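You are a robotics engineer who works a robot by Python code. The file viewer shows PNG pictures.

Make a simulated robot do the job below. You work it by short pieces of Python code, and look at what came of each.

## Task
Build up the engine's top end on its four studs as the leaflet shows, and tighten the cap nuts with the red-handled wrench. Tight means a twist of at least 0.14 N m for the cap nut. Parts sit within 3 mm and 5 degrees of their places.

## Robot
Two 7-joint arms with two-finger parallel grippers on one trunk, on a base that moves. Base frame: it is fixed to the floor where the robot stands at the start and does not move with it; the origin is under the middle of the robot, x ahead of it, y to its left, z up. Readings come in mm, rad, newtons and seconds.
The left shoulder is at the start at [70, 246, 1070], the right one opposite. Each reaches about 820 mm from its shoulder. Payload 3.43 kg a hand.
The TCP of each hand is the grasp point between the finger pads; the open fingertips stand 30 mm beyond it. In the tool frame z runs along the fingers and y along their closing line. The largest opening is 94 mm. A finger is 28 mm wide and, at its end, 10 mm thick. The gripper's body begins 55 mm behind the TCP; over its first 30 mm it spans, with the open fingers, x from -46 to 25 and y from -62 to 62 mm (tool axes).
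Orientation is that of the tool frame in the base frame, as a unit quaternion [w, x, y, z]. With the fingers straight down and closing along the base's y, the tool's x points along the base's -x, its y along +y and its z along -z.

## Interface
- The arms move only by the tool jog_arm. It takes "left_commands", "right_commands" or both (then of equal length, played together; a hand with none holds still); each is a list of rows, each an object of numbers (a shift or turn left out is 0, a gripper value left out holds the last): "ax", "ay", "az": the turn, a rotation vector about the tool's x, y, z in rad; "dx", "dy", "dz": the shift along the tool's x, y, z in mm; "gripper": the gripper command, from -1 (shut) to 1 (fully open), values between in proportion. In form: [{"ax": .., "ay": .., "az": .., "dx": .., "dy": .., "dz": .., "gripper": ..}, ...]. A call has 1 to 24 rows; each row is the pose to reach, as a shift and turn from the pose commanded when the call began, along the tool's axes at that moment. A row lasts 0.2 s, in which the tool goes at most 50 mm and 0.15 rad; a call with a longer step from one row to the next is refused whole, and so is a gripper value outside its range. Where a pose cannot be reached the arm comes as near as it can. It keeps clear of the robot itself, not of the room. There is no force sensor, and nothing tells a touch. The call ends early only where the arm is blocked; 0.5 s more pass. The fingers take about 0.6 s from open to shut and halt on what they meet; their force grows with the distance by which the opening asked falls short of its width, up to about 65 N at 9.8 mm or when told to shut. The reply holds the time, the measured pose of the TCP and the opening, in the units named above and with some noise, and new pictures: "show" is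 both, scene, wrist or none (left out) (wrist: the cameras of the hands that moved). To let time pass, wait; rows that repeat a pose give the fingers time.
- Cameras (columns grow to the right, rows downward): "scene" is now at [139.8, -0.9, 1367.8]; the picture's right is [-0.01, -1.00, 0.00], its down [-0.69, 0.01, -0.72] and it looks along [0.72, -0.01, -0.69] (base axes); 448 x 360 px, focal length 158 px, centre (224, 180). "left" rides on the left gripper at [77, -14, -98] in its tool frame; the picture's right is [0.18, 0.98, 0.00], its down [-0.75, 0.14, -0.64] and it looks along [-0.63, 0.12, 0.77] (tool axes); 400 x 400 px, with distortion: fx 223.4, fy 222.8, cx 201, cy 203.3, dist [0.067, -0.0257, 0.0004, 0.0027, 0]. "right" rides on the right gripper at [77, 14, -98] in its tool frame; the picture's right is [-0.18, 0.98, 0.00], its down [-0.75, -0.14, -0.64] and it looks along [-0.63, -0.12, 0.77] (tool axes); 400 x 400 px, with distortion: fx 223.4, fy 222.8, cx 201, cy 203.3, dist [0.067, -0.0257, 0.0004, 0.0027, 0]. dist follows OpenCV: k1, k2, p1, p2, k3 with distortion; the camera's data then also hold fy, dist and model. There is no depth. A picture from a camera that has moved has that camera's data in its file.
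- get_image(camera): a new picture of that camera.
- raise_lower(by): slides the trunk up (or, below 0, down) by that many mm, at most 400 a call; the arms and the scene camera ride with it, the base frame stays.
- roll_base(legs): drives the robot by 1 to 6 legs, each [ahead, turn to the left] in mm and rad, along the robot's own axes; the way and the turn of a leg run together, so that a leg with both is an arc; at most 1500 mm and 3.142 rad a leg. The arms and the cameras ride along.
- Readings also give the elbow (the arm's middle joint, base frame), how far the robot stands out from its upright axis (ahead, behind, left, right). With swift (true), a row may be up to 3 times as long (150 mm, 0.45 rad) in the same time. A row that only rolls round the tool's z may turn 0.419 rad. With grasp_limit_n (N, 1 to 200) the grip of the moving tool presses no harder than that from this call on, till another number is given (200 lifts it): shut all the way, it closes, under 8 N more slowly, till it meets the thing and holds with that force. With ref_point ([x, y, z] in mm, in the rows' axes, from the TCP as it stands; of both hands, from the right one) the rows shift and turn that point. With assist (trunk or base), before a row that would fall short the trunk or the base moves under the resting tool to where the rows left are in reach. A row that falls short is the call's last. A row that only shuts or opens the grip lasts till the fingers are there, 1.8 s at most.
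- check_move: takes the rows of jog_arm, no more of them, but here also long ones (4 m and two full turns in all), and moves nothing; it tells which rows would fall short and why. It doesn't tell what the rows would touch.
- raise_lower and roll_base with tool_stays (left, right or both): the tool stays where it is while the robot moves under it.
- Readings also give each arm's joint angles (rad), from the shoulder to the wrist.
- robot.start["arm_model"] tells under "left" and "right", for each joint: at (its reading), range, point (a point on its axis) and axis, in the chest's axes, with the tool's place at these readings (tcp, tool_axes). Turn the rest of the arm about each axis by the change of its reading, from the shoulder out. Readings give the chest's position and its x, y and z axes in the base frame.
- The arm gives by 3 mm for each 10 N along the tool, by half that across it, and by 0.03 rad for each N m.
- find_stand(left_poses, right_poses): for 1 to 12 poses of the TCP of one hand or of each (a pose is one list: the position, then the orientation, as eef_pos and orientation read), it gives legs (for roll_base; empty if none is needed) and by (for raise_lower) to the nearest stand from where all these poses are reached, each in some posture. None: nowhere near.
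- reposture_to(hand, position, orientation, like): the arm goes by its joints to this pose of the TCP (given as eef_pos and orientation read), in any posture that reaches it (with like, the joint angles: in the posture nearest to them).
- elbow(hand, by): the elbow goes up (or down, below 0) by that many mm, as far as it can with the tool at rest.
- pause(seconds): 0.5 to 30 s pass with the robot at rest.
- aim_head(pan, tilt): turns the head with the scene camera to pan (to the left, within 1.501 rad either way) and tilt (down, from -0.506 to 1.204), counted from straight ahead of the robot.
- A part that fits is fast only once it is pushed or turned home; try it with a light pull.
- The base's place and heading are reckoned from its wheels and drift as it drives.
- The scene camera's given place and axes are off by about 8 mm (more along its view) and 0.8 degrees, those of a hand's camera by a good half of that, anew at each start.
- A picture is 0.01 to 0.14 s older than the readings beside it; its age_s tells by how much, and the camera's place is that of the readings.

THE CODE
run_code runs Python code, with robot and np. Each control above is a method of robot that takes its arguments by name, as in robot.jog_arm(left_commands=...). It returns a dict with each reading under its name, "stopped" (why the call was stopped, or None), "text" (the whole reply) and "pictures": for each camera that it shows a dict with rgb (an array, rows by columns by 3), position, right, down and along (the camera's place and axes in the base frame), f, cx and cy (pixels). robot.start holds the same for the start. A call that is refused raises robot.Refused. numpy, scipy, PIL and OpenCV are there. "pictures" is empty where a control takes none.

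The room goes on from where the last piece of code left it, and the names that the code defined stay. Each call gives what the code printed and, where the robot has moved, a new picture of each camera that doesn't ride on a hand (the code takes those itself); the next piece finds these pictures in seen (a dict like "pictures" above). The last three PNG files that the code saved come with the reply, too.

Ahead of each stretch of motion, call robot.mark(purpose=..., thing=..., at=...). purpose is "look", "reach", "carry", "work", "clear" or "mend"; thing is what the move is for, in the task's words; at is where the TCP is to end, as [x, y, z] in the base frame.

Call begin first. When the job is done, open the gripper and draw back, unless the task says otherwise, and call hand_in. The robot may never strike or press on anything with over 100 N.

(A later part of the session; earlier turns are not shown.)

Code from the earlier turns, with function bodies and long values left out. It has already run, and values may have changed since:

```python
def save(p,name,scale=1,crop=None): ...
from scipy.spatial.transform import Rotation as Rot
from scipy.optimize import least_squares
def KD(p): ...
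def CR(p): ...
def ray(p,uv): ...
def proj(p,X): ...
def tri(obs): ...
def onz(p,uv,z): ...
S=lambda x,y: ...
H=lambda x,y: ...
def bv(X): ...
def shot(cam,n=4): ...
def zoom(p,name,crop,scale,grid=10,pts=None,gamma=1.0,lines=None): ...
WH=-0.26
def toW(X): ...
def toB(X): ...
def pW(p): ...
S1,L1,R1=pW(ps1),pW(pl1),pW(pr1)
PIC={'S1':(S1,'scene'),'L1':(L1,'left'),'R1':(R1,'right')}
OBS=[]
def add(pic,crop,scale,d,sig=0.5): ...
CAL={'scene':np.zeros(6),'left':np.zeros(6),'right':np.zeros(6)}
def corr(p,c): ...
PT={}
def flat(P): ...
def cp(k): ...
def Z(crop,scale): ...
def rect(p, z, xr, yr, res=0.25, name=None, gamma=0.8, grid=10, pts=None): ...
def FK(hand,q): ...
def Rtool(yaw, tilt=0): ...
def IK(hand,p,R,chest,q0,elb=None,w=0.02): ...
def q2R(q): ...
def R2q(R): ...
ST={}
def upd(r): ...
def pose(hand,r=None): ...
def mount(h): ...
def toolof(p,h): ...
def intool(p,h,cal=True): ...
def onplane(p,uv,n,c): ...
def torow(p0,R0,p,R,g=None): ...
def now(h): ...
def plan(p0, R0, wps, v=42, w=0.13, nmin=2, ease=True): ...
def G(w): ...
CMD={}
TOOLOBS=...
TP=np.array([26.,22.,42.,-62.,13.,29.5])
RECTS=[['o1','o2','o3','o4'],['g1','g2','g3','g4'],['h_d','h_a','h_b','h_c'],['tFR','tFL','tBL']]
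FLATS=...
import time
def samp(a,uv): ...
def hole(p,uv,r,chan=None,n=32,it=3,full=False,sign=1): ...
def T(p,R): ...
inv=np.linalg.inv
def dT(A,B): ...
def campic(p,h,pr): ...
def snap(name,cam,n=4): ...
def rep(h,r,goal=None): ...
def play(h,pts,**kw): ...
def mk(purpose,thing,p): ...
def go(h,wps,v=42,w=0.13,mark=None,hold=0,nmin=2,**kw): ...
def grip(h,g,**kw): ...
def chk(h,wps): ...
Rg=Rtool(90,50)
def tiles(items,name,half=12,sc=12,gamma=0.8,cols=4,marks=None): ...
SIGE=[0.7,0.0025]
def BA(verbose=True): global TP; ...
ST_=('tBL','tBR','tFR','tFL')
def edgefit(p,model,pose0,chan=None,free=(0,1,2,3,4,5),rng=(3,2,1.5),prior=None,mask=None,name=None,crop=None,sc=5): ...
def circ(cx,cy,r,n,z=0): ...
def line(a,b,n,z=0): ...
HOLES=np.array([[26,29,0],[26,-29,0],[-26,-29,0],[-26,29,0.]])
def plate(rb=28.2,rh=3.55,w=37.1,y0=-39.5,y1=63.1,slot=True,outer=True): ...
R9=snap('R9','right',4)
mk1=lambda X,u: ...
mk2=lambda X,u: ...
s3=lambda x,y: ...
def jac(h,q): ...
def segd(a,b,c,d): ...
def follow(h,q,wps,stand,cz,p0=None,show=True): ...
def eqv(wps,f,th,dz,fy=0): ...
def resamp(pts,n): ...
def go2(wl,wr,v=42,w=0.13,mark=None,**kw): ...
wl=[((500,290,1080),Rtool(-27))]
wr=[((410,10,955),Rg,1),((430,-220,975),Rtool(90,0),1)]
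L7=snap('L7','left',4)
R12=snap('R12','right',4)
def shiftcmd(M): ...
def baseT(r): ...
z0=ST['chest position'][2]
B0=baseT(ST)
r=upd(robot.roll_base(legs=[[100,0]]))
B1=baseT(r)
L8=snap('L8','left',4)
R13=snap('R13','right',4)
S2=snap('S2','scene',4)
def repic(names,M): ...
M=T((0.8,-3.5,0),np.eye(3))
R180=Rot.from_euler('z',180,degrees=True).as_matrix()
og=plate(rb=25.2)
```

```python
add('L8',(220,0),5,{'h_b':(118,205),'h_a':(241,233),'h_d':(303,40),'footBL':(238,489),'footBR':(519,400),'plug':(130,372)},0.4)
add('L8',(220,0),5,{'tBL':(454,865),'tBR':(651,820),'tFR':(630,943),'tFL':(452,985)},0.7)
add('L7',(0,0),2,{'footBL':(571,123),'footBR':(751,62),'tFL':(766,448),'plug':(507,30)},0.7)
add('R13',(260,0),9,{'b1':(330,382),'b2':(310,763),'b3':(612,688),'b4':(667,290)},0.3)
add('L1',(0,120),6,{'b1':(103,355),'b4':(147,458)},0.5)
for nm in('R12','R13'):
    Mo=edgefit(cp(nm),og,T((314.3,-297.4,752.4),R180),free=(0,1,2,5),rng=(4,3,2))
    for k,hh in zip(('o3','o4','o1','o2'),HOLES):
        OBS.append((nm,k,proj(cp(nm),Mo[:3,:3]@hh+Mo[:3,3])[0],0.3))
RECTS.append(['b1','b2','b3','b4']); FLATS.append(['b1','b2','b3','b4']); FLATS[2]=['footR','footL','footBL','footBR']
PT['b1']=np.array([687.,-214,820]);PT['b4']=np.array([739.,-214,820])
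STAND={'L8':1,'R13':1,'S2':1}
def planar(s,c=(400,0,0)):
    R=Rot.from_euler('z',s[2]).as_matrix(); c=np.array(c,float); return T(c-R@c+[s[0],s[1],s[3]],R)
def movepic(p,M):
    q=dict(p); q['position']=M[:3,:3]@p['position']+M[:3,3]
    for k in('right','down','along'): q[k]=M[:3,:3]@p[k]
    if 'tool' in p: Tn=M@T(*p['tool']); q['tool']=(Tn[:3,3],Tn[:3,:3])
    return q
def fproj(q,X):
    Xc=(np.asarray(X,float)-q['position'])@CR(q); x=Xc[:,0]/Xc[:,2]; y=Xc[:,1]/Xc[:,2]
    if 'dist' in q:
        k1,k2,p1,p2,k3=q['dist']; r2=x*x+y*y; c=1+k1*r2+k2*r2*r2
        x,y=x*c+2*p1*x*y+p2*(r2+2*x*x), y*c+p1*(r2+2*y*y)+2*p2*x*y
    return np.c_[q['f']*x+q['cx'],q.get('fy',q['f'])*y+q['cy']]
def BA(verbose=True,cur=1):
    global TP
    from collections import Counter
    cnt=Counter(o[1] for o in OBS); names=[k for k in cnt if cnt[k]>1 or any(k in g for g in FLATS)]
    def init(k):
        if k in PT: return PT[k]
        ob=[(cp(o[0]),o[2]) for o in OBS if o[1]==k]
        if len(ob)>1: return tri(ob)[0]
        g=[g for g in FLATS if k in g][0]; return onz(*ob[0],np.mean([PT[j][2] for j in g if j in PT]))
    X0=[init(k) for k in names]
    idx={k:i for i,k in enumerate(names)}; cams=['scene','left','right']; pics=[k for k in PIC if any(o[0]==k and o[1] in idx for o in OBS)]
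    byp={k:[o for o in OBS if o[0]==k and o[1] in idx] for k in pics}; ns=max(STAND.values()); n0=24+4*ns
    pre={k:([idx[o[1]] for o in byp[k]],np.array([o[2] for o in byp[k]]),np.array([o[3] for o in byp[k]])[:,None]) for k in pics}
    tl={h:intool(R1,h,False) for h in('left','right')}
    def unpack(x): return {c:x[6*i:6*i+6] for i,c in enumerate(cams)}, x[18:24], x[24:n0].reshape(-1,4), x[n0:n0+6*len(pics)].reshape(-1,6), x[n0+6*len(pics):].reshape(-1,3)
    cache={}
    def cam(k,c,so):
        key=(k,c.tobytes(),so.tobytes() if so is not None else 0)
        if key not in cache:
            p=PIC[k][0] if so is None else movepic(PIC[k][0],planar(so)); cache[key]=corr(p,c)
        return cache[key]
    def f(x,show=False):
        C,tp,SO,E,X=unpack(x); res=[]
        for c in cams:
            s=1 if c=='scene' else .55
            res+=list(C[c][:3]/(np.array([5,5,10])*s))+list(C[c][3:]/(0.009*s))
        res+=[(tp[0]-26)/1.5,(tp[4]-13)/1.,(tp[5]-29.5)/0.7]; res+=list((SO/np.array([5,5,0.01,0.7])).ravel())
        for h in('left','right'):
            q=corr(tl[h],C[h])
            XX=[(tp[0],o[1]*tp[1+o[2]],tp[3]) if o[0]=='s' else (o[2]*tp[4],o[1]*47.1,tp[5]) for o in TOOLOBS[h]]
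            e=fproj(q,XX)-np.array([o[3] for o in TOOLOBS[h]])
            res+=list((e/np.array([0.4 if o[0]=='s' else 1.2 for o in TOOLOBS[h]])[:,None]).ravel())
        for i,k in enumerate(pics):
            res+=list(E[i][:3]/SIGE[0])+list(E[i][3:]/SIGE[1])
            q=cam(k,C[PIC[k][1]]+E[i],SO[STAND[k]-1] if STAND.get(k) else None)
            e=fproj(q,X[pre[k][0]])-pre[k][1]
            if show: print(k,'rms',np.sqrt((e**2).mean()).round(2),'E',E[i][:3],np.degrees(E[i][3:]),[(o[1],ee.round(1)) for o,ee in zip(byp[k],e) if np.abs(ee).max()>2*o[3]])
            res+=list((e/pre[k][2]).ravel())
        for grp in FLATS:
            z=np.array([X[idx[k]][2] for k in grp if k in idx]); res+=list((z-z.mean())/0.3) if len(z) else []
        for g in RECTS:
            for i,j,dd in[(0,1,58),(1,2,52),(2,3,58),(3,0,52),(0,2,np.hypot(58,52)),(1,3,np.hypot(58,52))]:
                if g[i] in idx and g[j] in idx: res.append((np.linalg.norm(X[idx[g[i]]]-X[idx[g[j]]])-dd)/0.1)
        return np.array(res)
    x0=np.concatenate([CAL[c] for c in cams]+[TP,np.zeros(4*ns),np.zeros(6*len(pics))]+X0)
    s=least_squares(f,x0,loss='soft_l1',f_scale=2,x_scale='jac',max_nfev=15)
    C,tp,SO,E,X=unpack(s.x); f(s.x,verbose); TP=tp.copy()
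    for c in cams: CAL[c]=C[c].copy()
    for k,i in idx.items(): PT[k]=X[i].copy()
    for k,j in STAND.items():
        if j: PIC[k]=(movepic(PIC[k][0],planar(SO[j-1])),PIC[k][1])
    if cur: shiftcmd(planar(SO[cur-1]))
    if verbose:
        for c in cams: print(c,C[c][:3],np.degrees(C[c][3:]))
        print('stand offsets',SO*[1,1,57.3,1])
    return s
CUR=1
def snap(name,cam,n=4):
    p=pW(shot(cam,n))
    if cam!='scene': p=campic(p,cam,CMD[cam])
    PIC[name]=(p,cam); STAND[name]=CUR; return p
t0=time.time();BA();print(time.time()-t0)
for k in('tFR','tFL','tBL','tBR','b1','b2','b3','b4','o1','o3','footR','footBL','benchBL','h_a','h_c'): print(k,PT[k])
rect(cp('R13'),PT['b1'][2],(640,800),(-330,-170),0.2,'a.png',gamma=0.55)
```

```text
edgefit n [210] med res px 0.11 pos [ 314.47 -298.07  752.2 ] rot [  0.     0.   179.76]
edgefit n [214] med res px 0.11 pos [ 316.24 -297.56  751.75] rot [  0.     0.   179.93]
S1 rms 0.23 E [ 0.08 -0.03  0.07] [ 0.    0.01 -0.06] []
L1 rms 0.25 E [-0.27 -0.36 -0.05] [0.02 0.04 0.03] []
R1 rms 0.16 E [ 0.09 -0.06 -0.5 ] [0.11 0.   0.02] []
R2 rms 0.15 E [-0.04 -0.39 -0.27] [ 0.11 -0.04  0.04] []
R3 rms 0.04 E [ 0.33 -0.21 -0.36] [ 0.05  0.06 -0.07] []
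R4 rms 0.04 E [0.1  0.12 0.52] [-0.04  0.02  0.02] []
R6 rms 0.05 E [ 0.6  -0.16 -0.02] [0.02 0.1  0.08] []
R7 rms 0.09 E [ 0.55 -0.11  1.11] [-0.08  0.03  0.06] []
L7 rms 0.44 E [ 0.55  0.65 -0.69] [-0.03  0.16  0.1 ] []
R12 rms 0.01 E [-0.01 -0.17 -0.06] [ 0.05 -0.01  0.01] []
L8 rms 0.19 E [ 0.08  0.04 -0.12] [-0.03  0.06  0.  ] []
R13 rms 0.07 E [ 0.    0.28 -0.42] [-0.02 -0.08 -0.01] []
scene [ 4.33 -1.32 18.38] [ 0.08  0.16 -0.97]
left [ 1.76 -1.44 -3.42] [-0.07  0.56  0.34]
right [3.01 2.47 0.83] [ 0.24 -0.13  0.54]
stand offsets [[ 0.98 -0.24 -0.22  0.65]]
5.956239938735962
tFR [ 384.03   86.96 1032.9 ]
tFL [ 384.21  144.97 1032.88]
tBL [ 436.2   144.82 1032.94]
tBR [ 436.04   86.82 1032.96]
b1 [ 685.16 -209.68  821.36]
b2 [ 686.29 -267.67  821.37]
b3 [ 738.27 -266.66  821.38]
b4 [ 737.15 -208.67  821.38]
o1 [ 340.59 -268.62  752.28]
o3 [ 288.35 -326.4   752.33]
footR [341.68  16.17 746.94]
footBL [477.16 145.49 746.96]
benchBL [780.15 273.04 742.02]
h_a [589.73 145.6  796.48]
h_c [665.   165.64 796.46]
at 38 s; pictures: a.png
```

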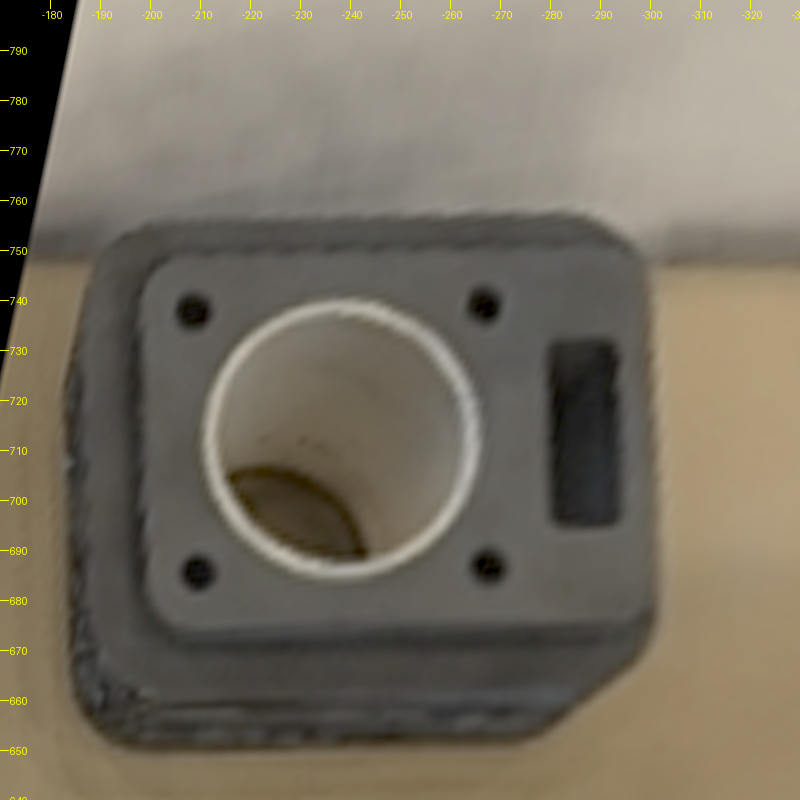

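```python
Rb=Rtool(91.1)
wp=[((690,-245,1095),Rb),((711.7,-248,920),Rb)]
chk('right',wp+[((711.7,-248,845),Rb),((711.7,-248,1120),Rb),((560,-60,1160),Rtool(0)),((410,125,1150),Rtool(-90)),((410,125,990),Rtool(-90))])
follow('right',ST['right_joint angles'],wp+[((711.7,-248,845),Rb)],(103,0,0),1237)
```

```text
every row is in reach
[ 690 -245 1095] err 0.0 q [ 2.28  0.45  0.56  1.38  1.97  1.4  -1.56] elb [ 392. -359. 1391.] {'leaftop': 302, 'leafside': 329, 'wrench': 430, 'studs': 476}
[ 712. -248.  920.] err 0.0 q [ 1.85  0.38  0.58  1.17  1.99  1.11 -1.48] elb [ 443. -339. 1290.] {'leaftop': 159, 'leafside': 212, 'wrench': 297, 'studs': 466}
[ 712. -248.  845.] err 0.0 q [ 1.65  0.33  0.6   1.01  2.    1.02 -1.49] elb [ 453. -325. 1235.] {'leaftop': 102, 'leafside': 179, 'wrench': 251, 'studs': 447}
at 38 s; pictures: scene
```

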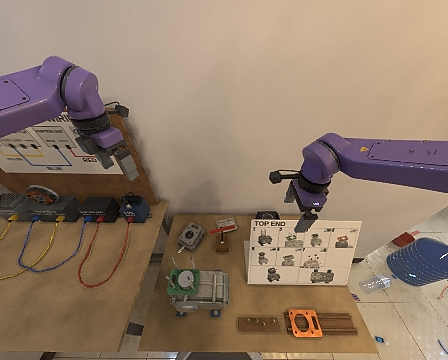

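```python
go('right',[((695,-245,1090),Rb),((711.7,-248,905),Rb)],v=38,mark=('reach','barrel'))
R14=snap('R14','right',6)
zoom(R14,'r.png',(60,20,340,260),4,grid=20,gamma=0.6,pts=proj(cp('R14'),[PT[k] for k in('b1','b2','b3','b4')]))
S3=snap('S3','scene',4); zoom(S3,'s.png',(200,140,420,300),5,grid=20)
```

```text
right cmd [ 711.7 -248.   905. ] width 93.8 q [1.806, 0.391, 0.609, 1.147, 1.946, 1.105, -1.473] elbow [ 444. -338. 1280.] chest z 1238.2 stopped None
   eef-cmd [-2.22  0.47  1.   -0.18  0.14  0.15] cam-cmd [-1.07  0.54 -0.7  -0.2   0.17  0.03]
at 41 s; pictures: scene, r.png, s.png
```

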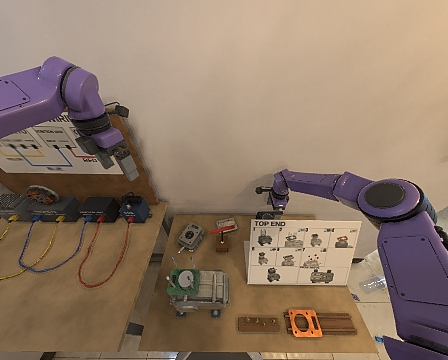

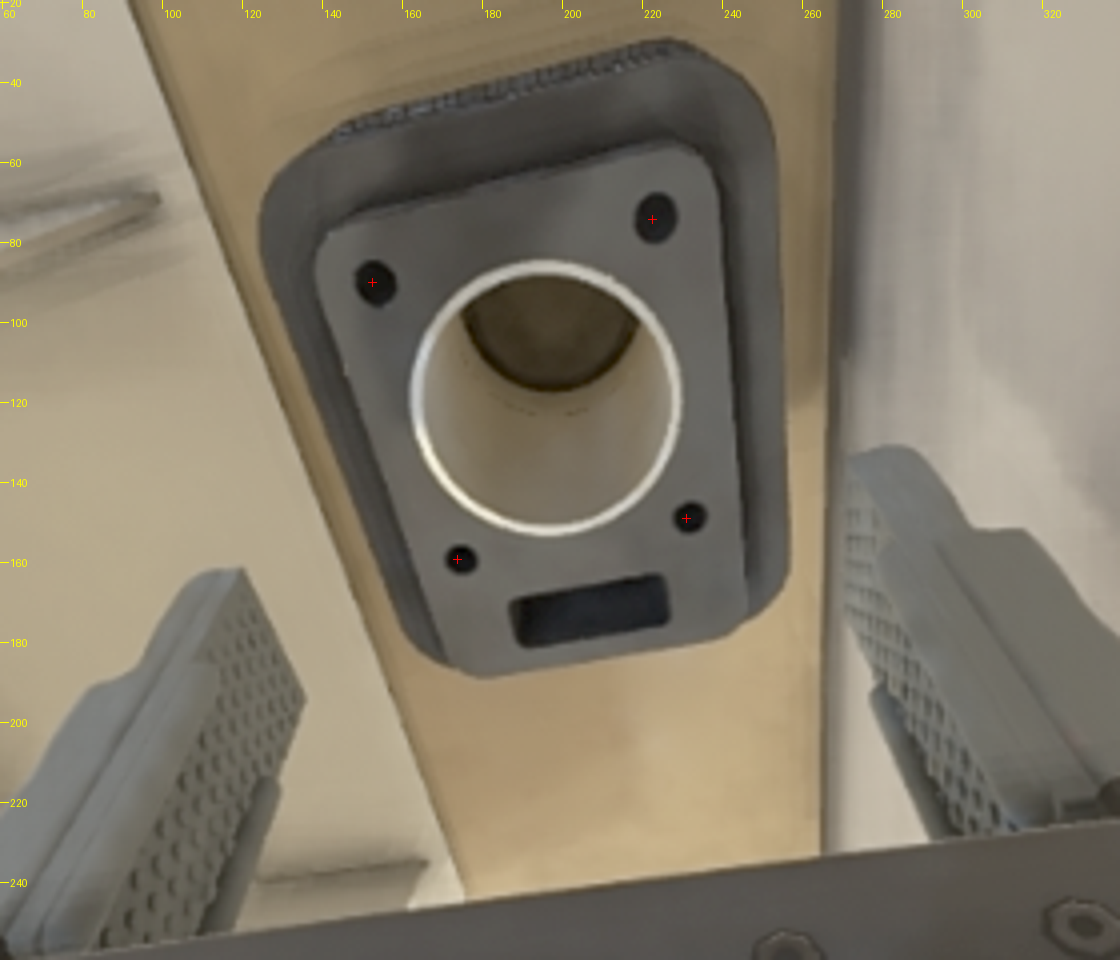

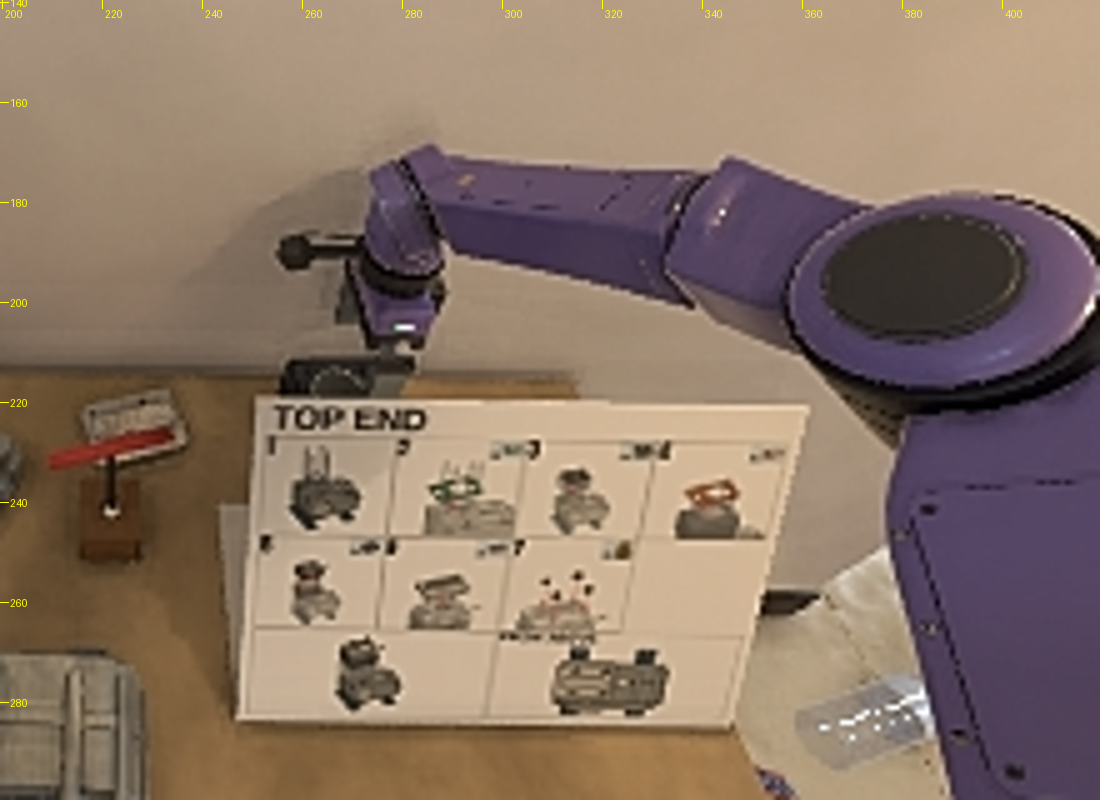

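```python
def Rz(d): return Rot.from_euler('z',d,degrees=True).as_matrix()
btop=[circ(h[0],h[1],3.55,20) for h in HOLES]+[circ(0,0,28.0,60),line((-14,41.2),(14,41.2),8),line((-14,55.6),(14,55.6),8),line((19,45),(19,52),3),line((-19,45),(-19,52),3)]
rect(cp('R14'),821.4,(650,780),(-320,-170),0.15,'a.png',gamma=0.55)
z14=Z((60,20),4)
hs={}
for k,u,r_ in(('b1',(376,283),5.3),('b4',(656,217),5.5),('b3',(690,517),4),('b2',(461,559),3.9)):
    c,el,e=hole(R14,z14(*u),r_,full=True); hs[k]=c; OBS.append(('R14',k,c,0.2)); E=np.array([onz(cp('R14'),x,821.4) for x in e]); print(k,onz(cp('R14'),c,821.4),'dia',2*np.linalg.norm(E-E.mean(0),axis=1).mean())
MB=edgefit(cp('R14'),btop,T((712.3,-238.2,821.4),Rz(181.1)),free=(0,1,2,5),rng=(1.5,1.2,1),name='b.png')
zb=Z((260,0),9)
for z in(818,815,812,809):
    print(z,'fin far',onz(cp('R13'),zb(757,450),z)[0].round(1),onz(cp('R14'),z14(783,350),z)[0].round(1),'near',onz(cp('R14'),z14(325,420),z)[0].round(1),'end',onz(cp('R14'),z14(500,98),z)[1].round(1))
for z in(760,750,745,740,735): print(z,'bore bottom',onz(cp('R14'),z14(556,391),z),onz(cp('R14'),z14(462,315),z),onz(cp('R14'),z14(641,320),z))
```

```text
b1 [ 685.67 -209.88  821.4 ] dia 7.770472869122131
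b4 [ 737.75 -208.62  821.4 ] dia 7.873932309585372
b3 [ 739.2  -266.72  821.4 ] dia 7.586013474134159
b2 [ 687.08 -267.85  821.4 ] dia 7.687702024629336
edgefit n [123] med res px 0.37 pos [ 712.72 -238.14  821.37] rot [   0.      0.   -178.84]
818 fin far 758.0 760.2 near 666.6 end -187.4
815 fin far 759.5 760.7 near 665.6 end -187.7
812 fin far 760.9 761.2 near 664.6 end -187.9
809 fin far 762.4 761.8 near 663.6 end -188.1
760 bore bottom [ 710.97 -255.16  760.  ] [ 690.93 -232.66  760.  ] [ 735.31 -241.79  760.  ]
750 bore bottom [ 710.31 -258.51  750.  ] [ 689.45 -235.08  750.  ] [ 735.64 -244.59  750.  ]
745 bore bottom [ 709.98 -260.18  745.  ] [ 688.7  -236.29  745.  ] [ 735.81 -245.99  745.  ]
740 bore bottom [ 709.65 -261.85  740.  ] [ 687.96 -237.5   740.  ] [ 735.98 -247.38  740.  ]
735 bore bottom [ 709.32 -263.52  735.  ] [ 687.22 -238.71  735.  ] [ 736.15 -248.78  735.  ]
at 41 s; pictures: a.png, b.png
```

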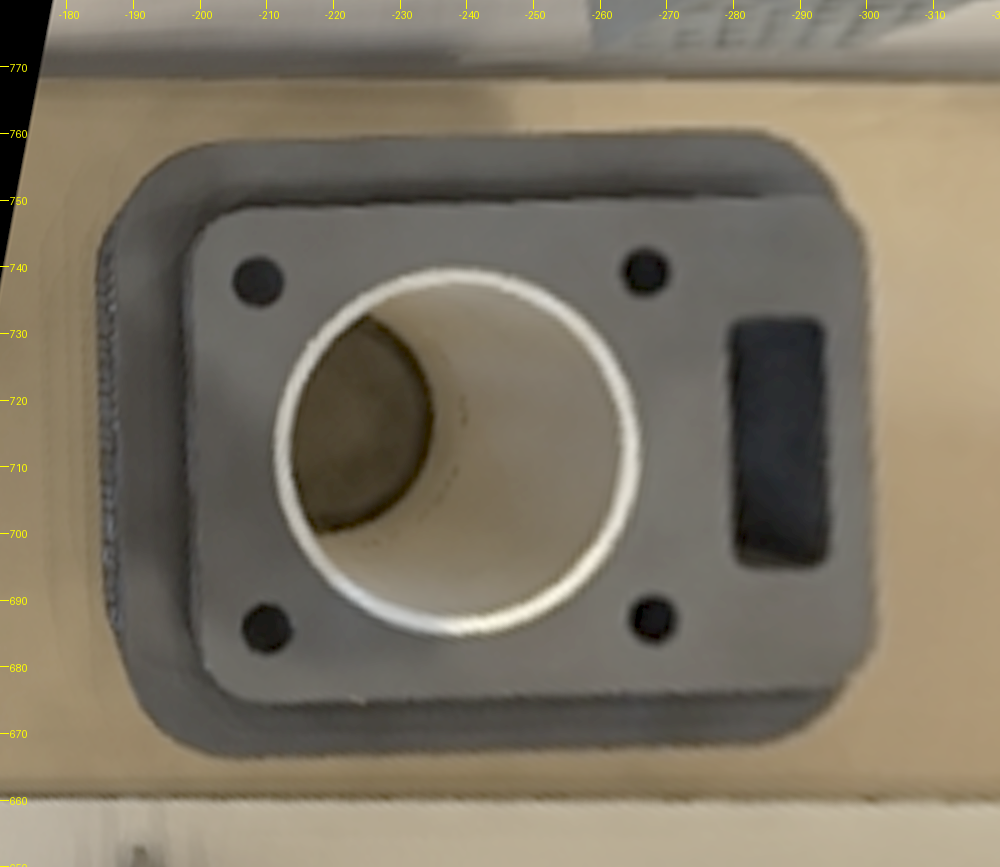

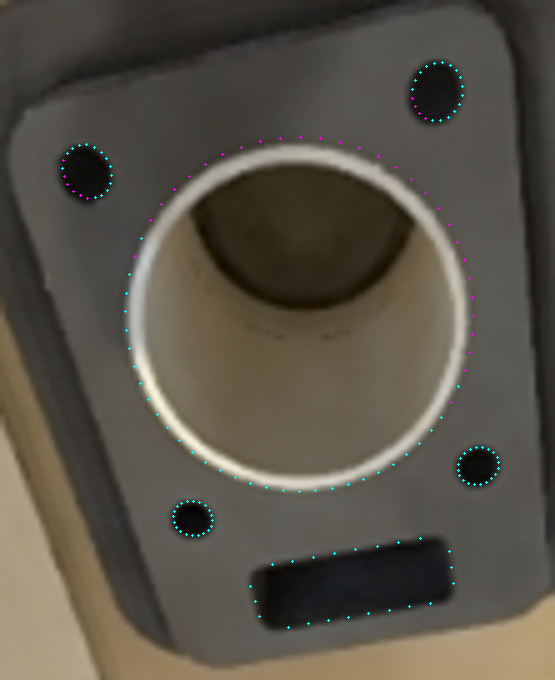

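```python
Rb=Rtool(91.3); pb=np.array([712.65,-248.3,842.8])
go('right',[(pb,Rb)],v=20,mark=('reach','barrel'))
R15=snap('R15','right',4)
btop=[circ(h[0],h[1],3.8,20) for h in HOLES]+[circ(0,0,27.3,50),line((-14,41.2),(14,41.2),8),line((-14,55.6),(14,55.6),8),line((19,45),(19,52),3),line((-19,45),(-19,52),3)]
MB=edgefit(cp('R15'),btop,T((712.43,-238.27,821.4),Rz(181.3)),free=(0,1,2,5),rng=(2,1.2,1),name='b.png',crop=(60,40,340,260),sc=4)
```

```text
right cmd [ 712.65 -248.3   842.8 ] width 93.8 q [1.632, 0.349, 0.641, 1.0, 1.946, 1.038, -1.485] elbow [ 453. -329. 1231.] chest z 1238.9 stopped None
   eef-cmd [-0.48 -0.37  2.3  -0.16 -0.02 -0.21] cam-cmd [-0.93  0.73  2.43 -0.25 -0.03 -0.15]
edgefit n [152] med res px 0.1 pos [ 712.35 -238.72  820.77] rot [   0.      0.   -178.41]
at 42 s; pictures: scene, b.png
```

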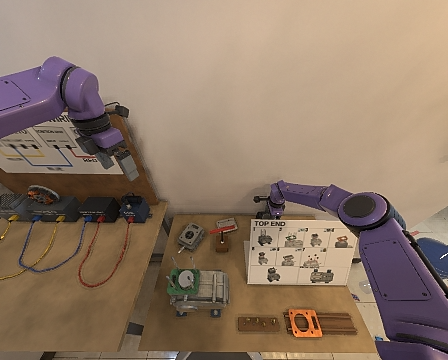

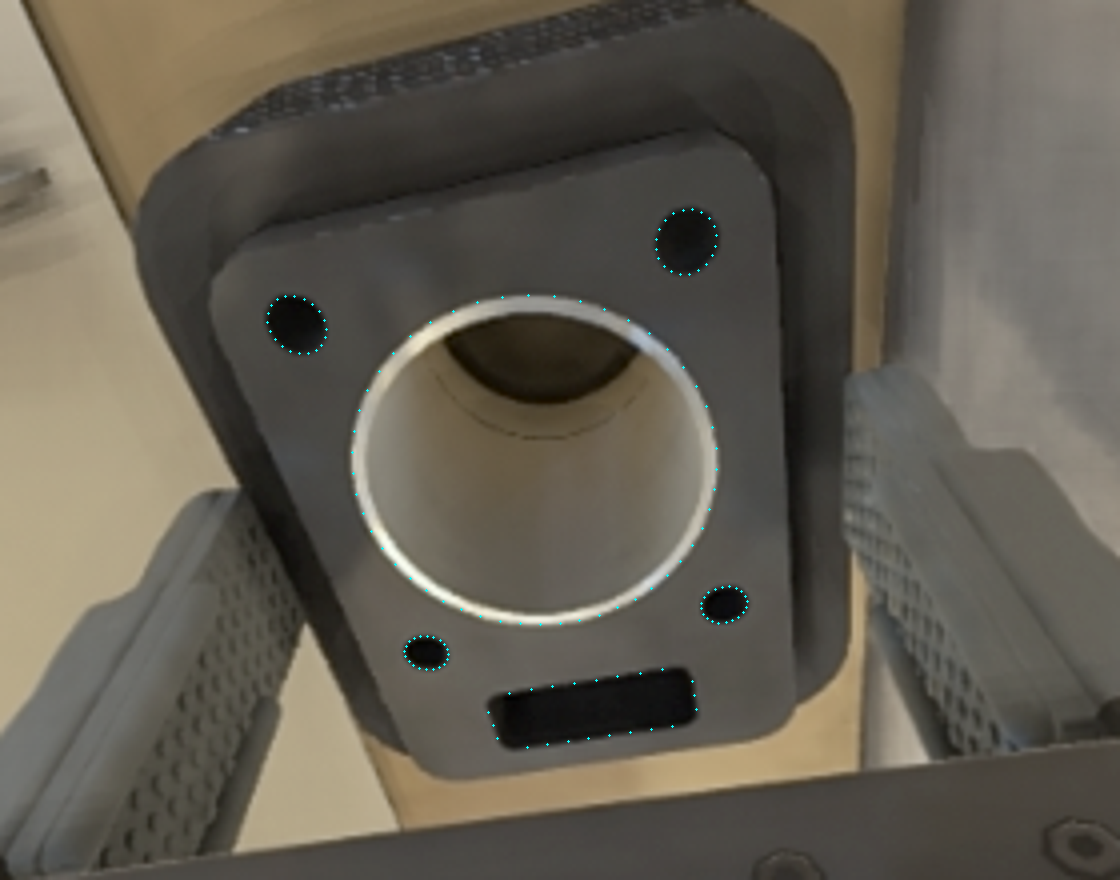

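```python
z15=Z((60,40),4); Mi=inv(MB)
loc=lambda X:(Mi@np.r_[X,1])[:3]
for d in(8,10,12,14): print(d,'fin end',loc(onz(cp('R15'),z15(480,72),820.8-d)).round(1),loc(onz(cp('R14'),z14(500,98),821.4-d)).round(1),'side',loc(onz(cp('R15'),z15(855,250),820.8-d)).round(1),loc(onz(cp('R15'),z15(195,405),820.8-d)).round(1))
for nm,u in(('line',(545,439)),('bottom',(542,404))):
    print(nm,[(d,np.hypot(*loc(onz(cp('R15'),z15(*u),820.8-d))[:2]).round(1)) for d in range(55,90,5)])
MB0=edgefit(cp('R15'),btop,MB,rng=(1.2,1))
grip('right',-1,grasp_limit_n=55)
R16=snap('R16','right',4); MB1=edgefit(cp('R16'),btop,MB,rng=(2,1.2,1))
mk('carry','barrel',(410,125,990))
go('right',[(pb+(-2,0,35),Rb)],v=18)
R17=snap('R17','right',4); MB2=edgefit(cp('R17'),btop,T((-2,0,35),np.eye(3))@MB1,rng=(2,1.2,1),name='b.png',crop=(60,40,340,260),sc=4)
```

```text
8 fin end [ -4.4 -50.5  -8. ] [ -2.8 -50.9  -7.4] side [-48.6 -21.   -8. ] [ 48.5 -18.5  -8. ]
10 fin end [ -4.2 -50.3 -10. ] [ -2.7 -50.7  -9.4] side [-49.1 -20.3 -10. ] [ 49.5 -17.7 -10. ]
12 fin end [ -4.  -50.1 -12. ] [ -2.5 -50.6 -11.4] side [-49.6 -19.7 -12. ] [ 50.5 -17.  -12. ]
14 fin end [ -3.8 -49.9 -14. ] [ -2.4 -50.4 -13.4] side [-50.1 -19.  -14. ] [ 51.5 -16.3 -14. ]
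line [(55, np.float64(19.9)), (60, np.float64(22.4)), (65, np.float64(24.8)), (70, np.float64(27.3)), (75, np.float64(29.8)), (80, np.float64(32.2)), (85, np.float64(34.7))]
bottom [(55, np.float64(12.1)), (60, np.float64(14.4)), (65, np.float64(16.6)), (70, np.float64(18.8)), (75, np.float64(21.1)), (80, np.float64(23.3)), (85, np.float64(25.6))]
edgefit n [152] med res px 0.11 pos [ 712.35 -238.69  820.82] rot [  -0.05    0.09 -178.39]
right cmd [ 712.65 -248.3   842.8 ] width 73.6 q [1.632, 0.351, 0.642, 1.002, 1.946, 1.037, -1.491] elbow [ 452. -327. 1233.] chest z 1238.8 stopped None
   eef-cmd [-0.34 -0.13  2.2   0.    0.    0.04] cam-cmd [-0.32 -0.22  1.92 -0.02 -0.02  0.14]
edgefit n [151] med res px 0.18 pos [ 712.28 -239.05  820.81] rot [   0.19   -0.09 -178.69]
right cmd [ 710.65 -248.3   877.8 ] width 73.6 q [1.756, 0.368, 0.586, 1.114, 1.983, 1.047, -1.475] elbow [ 446. -334. 1267.] chest z 1237.9 stopped None
   eef-cmd [-0.8   0.15  1.2   0.    0.    0.04] cam-cmd [-0.7  -0.35  1.34 -0.1   0.04  0.14]
edgefit n [151] med res px 0.11 pos [ 710.29 -239.09  855.78] rot [   0.2    -0.07 -178.7 ]
at 45 s; pictures: scene, b.png
```

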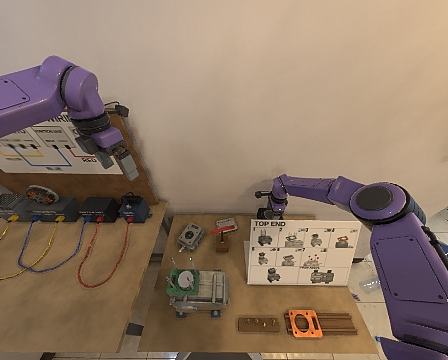

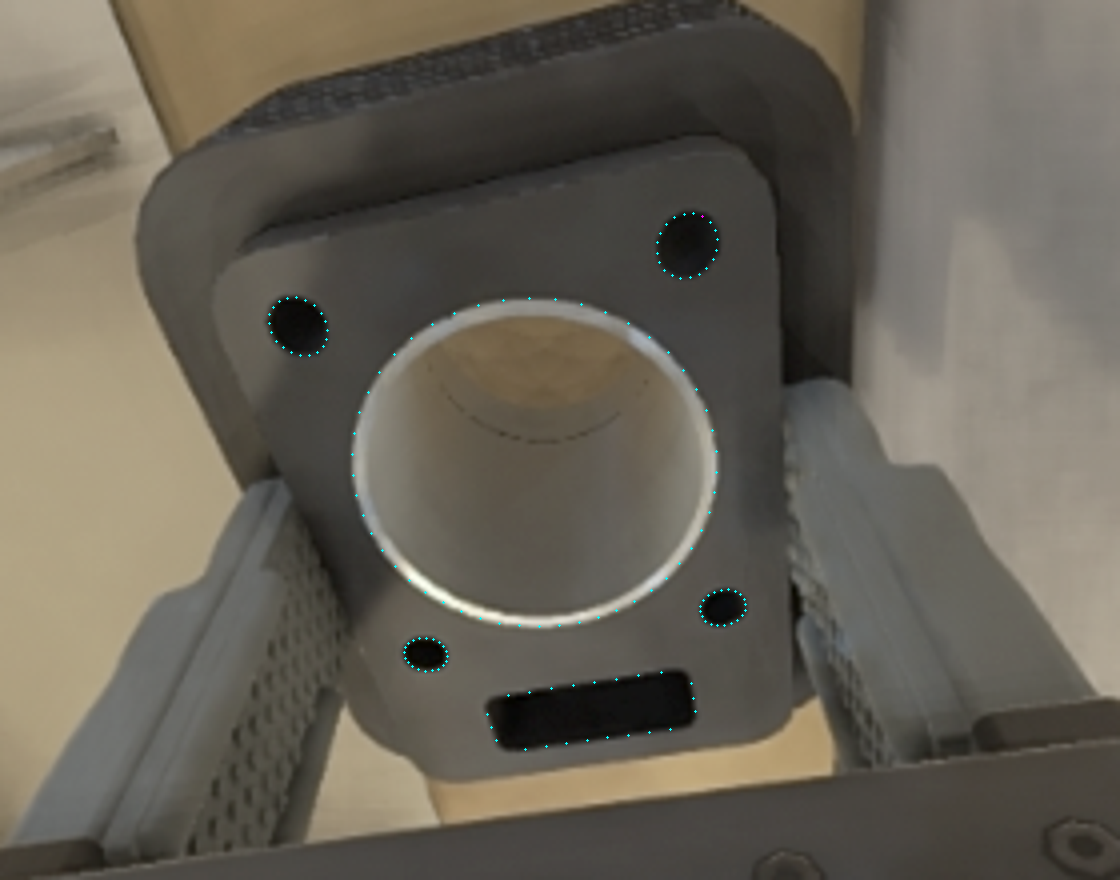

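```python
HB=inv(T(*CMD['right']))@MB2; print(HB[:3,3])
Rp=Rtool(-90.1)
wp=[((705,-243,1075),Rb),((650,-150,1160),Rtool(45)),((570,20,1165),Rtool(-35)),((515,138,1152),Rp)]
r=chk('right',wp+[((410,125,1150),Rp),((410,125,985),Rp)])
if 'every row' in r['text']:
    go('right',wp,v=36,w=0.125,mark=('carry','barrel'))
    R18=snap('R18','right',6); L9=snap('L9','left',4)
    zoom(R18,'r.png',(150,0,400,200),5,gamma=0.7,pts=proj(cp('R18'),[PT[k] for k in ST_]))
    save(L9,'l.png',2)
```

```text
[ 9.22 -0.16 22.02]
right hand would fall short: row 4, 5, 6 (row 4: joint 7 at its end (1 is at the shoulder); short by 22.0 mm and 0.873 rad; another posture of the arm reaches the last pose; with assist the robot looks for a place from which the rows are in reach)
at 45 s; pictures: scene
```

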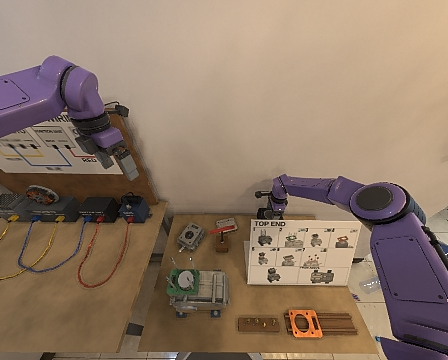

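```python
ch=np.array([103,0,1238.])
for p in((515,138,1152),(410,125,1150),(410,125,985),(330,138,1152)):
    for el in(1200,1280,1360,1440):
        q,e,P=IK('right',np.array(p,float),Rp,ch,np.array([2.2,0.3,1.2,1.5,1.8,1.3,2.2]),elb=el,w=0.002); print(p,el,round(e,1),q,P[3].round())
follow('right',ST['right_joint angles'],wp+[((410,125,1150),Rp),((410,125,985),Rp)],(103,0,0),1238)
for w2 in([((705,-243,1075),Rb),((560,-60,1160),Rtool(0)),((410,125,1150),Rp),((410,125,985),Rp)],
          [((705,-243,1075),Rb),((600,-150,1160),Rtool(0)),((470,-30,1160),Rtool(-80)),((410,125,1150),Rp),((410,125,985),Rp)],
          [((705,-243,1075),Rb),((600,-150,1160),Rtool(0)),((520,0,1160),Rp),((505,138,1152),Rp),((410,125,1150),Rp),((410,125,985),Rp)]):
    chk('right',w2)
```

```text
(515, 138, 1152) 1200 0.0 [ 1.38 -0.22  2.07  1.35  0.03  2.78  1.8 ] [ 448. -159. 1200.]
(515, 138, 1152) 1280 0.0 [ 1.7  -0.11  1.74  1.35  0.9   2.18  2.29] [ 455. -187. 1280.]
(515, 138, 1152) 1360 0.0 [ 2.03 -0.11  1.4   1.35  1.51  1.78  2.41] [ 430. -187. 1360.]
(515, 138, 1152) 1440 0.0 [ 2.48 -0.29  0.94  1.35  2.33  1.41  2.25] [ 353. -140. 1440.]
(410, 125, 1150) 1200 0.0 [ 1.39 -0.15  1.97  1.73  0.3   2.7   2.23] [ 453. -177. 1200.]
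(410, 125, 1150) 1280 0.0 [ 1.7  -0.05  1.77  1.73  0.97  2.16  2.62] [ 458. -202. 1280.]
(410, 125, 1150) 1360 0.0 [ 2.01 -0.03  1.55  1.73  1.45  1.78  2.75] [ 435. -209. 1360.]
(410, 125, 1150) 1440 0.0 [ 2.38 -0.08  1.29  1.73  1.97  1.43  2.69] [ 376. -194. 1440.]
(410, 125, 985) 1200 0.0 [ 1.45 -0.04  1.48  1.76  0.86  1.82  2.8 ] [ 459. -206. 1200.]
(410, 125, 985) 1280 0.0 [ 1.75 -0.09  1.28  1.76  1.27  1.47  2.95] [ 456. -191. 1280.]
(410, 125, 985) 1360 0.0 [ 2.08 -0.23  1.08  1.76  1.75  1.11  2.98] [ 421. -155. 1360.]
(410, 125, 985) 1440 0.0 [ 2.37 -0.4   0.94  1.76  2.27  0.84  2.81] [ 365. -111. 1410.]
(330, 138, 1152) 1200 0.0 [ 1.39 -0.26  1.94  1.83  0.35  2.71  2.47] [ 443. -145. 1200.]
(330, 138, 1152) 1280 0.0 [ 1.7  -0.17  1.8   1.83  0.99  2.17  2.85] [ 450. -169. 1280.]
(330, 138, 1152) 1360 0.0 [ 2.01 -0.12  1.65  1.83  1.44  1.79  2.97] [ 429. -182. 1360.]
(330, 138, 1152) 1440 0.0 [ 2.37 -0.13  1.46  1.83  1.92  1.44  2.93] [ 372. -180. 1440.]
[ 705 -243 1075] err 0.0 q [ 2.2   0.42  0.57  1.3   1.98  1.38 -1.57] elb [ 407. -351. 1376.] {'leaftop': 288, 'leafside': 316, 'wrench': 415, 'studs': 477}
[ 650 -150 1160] err 0.0 q [ 2.45  0.29  0.6   1.49  2.11  1.45 -0.62] elb [ 371. -314. 1440.] {'leaftop': 355, 'leafside': 357, 'wrench': 455, 'studs': 475}
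[ 570   20 1165] err 0.0 q [ 2.59 -0.1   0.7   1.53  2.46  1.34  1.02] elb [ 342. -198. 1470.] {'leaftop': 379, 'leafside': 379, 'wrench': 449, 'studs': 369}
[ 515  138 1152] err 0.0 q [ 2.58 -0.37  0.84  1.35  2.54  1.37  2.16] elb [ 330. -121. 1449.] {'leaftop': 428, 'leafside': 428, 'wrench': 452, 'studs': 324}
[ 410  125 1150] err 0.0 q [ 2.86 -0.3   0.99  1.73  2.73  1.19  2.31] elb [ 263. -136. 1492.] {'leaftop': 452, 'leafside': 452, 'wrench': 476, 'studs': 304}
[410 125 985] err 0.0 q [ 2.36 -0.4   0.95  1.76  2.25  0.85  2.82] elb [ 367. -113. 1409.] {'leaftop': 345, 'leafside': 345, 'wrench': 333, 'studs': 139}
right hand would fall short: row 3, 4 (row 3: joint 7 at its end (1 is at the shoulder); short by 29.0 mm and 0.576 rad; another posture of the arm reaches the last pose; with assist the robot looks for a place from which the rows are in reach)
right hand would fall short: row 4, 5 (row 4: joint 7 at its end (1 is at the shoulder); short by 15.0 mm and 0.541 rad; another posture of the arm reaches the last pose; with assist the robot looks for a place from which the rows are in reach)
right hand would fall short: row 3, 4, 5, 6 (row 3: joint 7 at its end (1 is at the shoulder); short by 36.0 mm and 0.995 rad; another posture of the arm reaches the last pose; with assist the robot looks for a place from which the rows are in reach)
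at 45 s; pictures: scene
```

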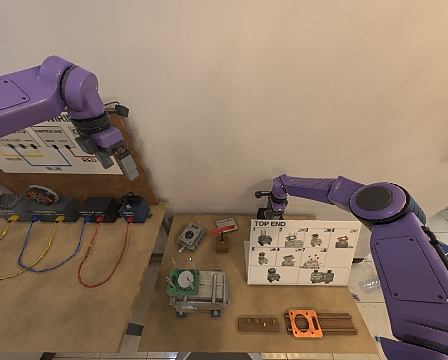

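```python
def rows_for(p0,R0,pts):
    rows=[]; prev=np.zeros(3)
    for x in pts:
        row=torow(p0,R0,*x); a=np.array([row['ax'],row['ay'],row['az']]); n=np.linalg.norm(a)
        if n>1e-6:
            b=a*(n-2*np.pi)/n
            if np.linalg.norm(b-prev)<np.linalg.norm(a-prev): a=b
        row['ax'],row['ay'],row['az']=map(float,a); prev=a; rows.append(row)
    return rows
def chk(h,wps):
    r=robot.check_move(**{h+'_commands':rows_for(*CMD[h],[x[:2] for x in wps])}); print(r['text']); return r
def play(h,pts,**kw):
    p0,R0=CMD[h]; nch=-(-len(pts)//24); k=-(-len(pts)//nch)
    for i in range(0,len(pts),k):
        ch=pts[i:i+k]
        r=upd(robot.jog_arm(**{h+'_commands':rows_for(p0,R0,ch)},**kw))
        p0,R0=np.array(ch[-1][0],float),ch[-1][1]; CMD[h]=(p0,R0)
        if r['stopped'] or 'short' in r['text']:
            print(r['text']); rep(h,r); raise RuntimeError('stopped')
    rep(h,r); return r
r=chk('right',wp+[((410,125,1150),Rp),((410,125,985),Rp)])
print(len(plan(*CMD['right'],wp,44,0.145)))
```

```text
every row is in reach
28
at 45 s; pictures: scene
```

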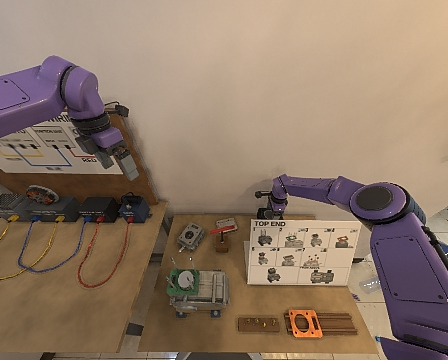

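```python
mk('carry','barrel',(410,125,985))
go('right',[((700,-240,1130),Rb)],v=40)
go('right',[((650,-150,1160),Rtool(45)),((570,20,1165),Rtool(-35)),((515,138,1152),Rp)],v=40,w=0.143)
R18=snap('R18','right',6); L9=snap('L9','left',4)
zoom(R18,'r.png',(150,0,400,200),5,gamma=0.7,pts=proj(cp('R18'),[PT[k] for k in ST_]))
save(L9,'l.png',2)
```

```text
right cmd [ 700. -240. 1130.] width 73.6 q [2.297, 0.433, 0.595, 1.306, 1.95, 1.522, -1.628] elbow [ 387. -350. 1398.] chest z 1236.3 stopped None
   eef-cmd [-0.38 -0.42  0.8  -0.09  0.07  0.2 ] cam-cmd [ 0.25  0.02  0.44 -0.1   0.04  0.03]
right cmd [ 515.  138. 1152.] width 73.6 q [2.442, -0.257, 0.986, 1.365, 2.255, 1.435, 2.272] elbow [ 361. -145. 1437.] chest z 1237.9 stopped None
   eef-cmd [-0.29 -0.35  0.9  -0.11  0.23  0.46] cam-cmd [-0.9  -1.13 -1.26 -0.29  0.3   0.49]
at 54 s; pictures: scene, r.png, l.png
```

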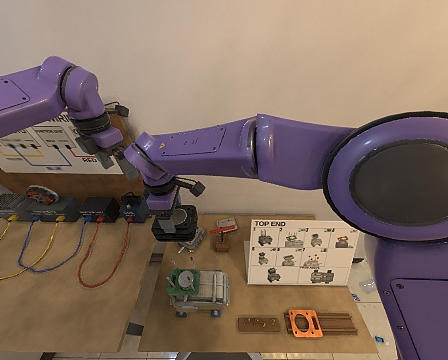

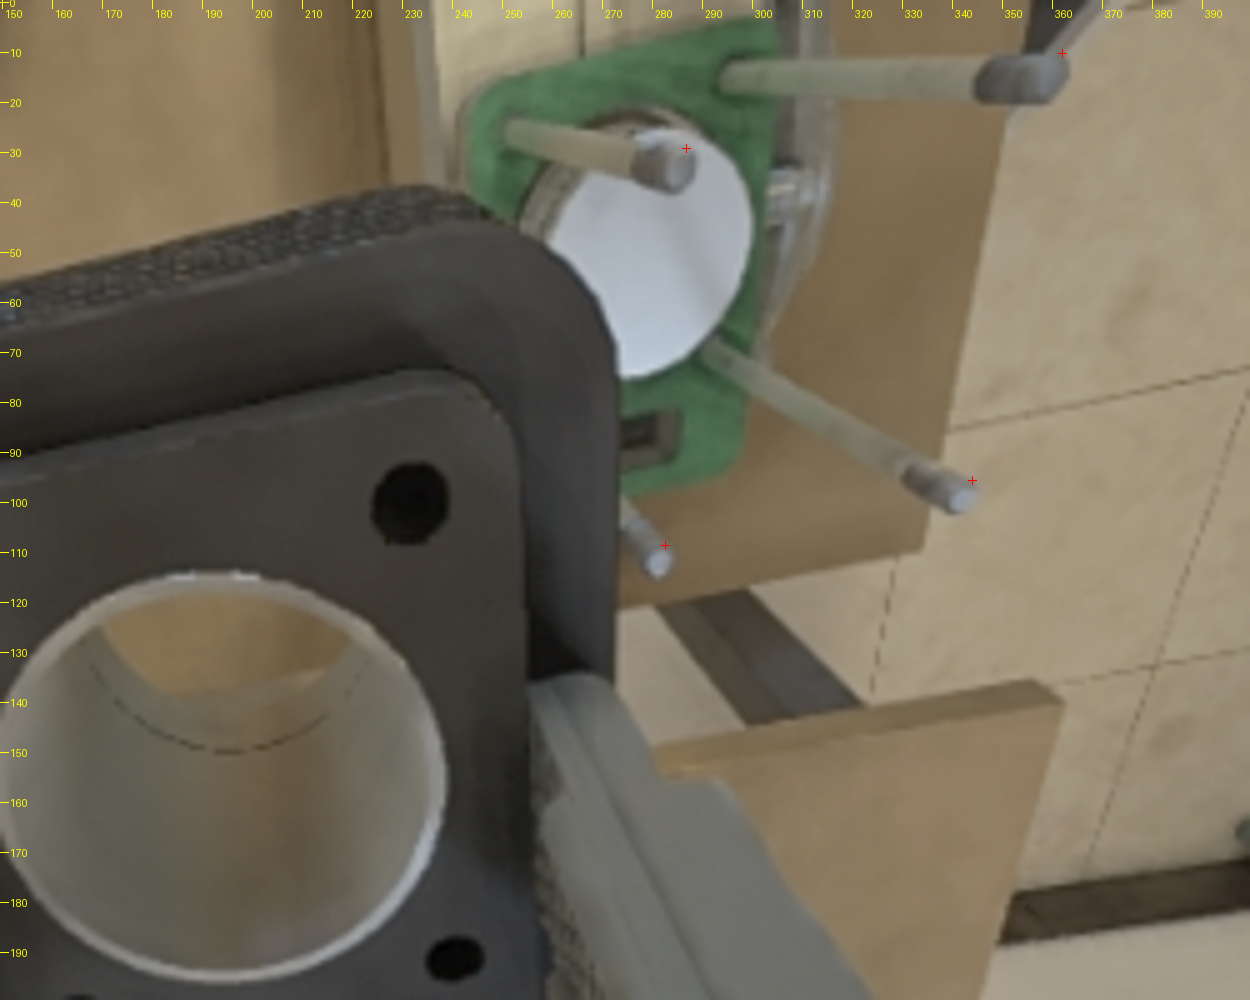

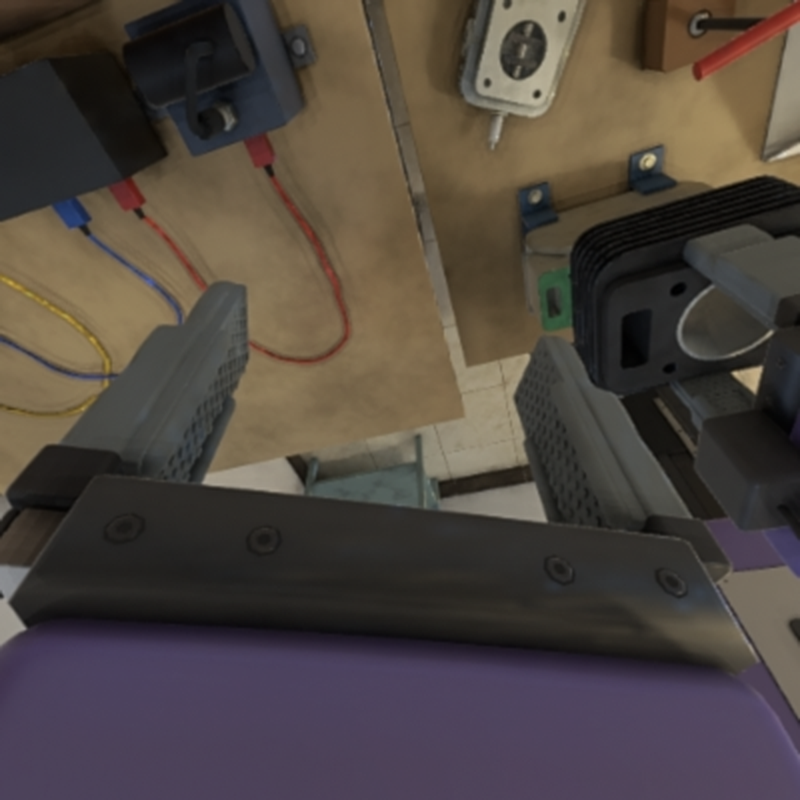

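```python
z18=Z((150,0),5)
tp18={'tBL':z18(657,561),'tBR':z18(670,165),'tFR':z18(1045,76),'tFL':z18(960,498)}
tiles([(R18,u) for u in tp18.values()]+[(R9,u) for u in proj(cp('R9'),[PT[k] for k in ST_])],'a.png',half=12,sc=14,gamma=0.9)
MB3=edgefit(cp('R18'),btop,T(*CMD['right'])@HB,rng=(2,1.2,1)); print((inv(T(*CMD['right']))@MB3)[:3,3], dT(inv(T(*CMD['right']))@MB3,HB))
```

```text
edgefit n [152] med res px 0.2 pos [ 515.09  128.61 1130.01] rot [ 0.16  0.12 -0.06]
[ 9.39 -0.11 21.99] [ 0.18  0.05 -0.03 -0.19  0.04 -0.04]
at 54 s; pictures: a.png
```

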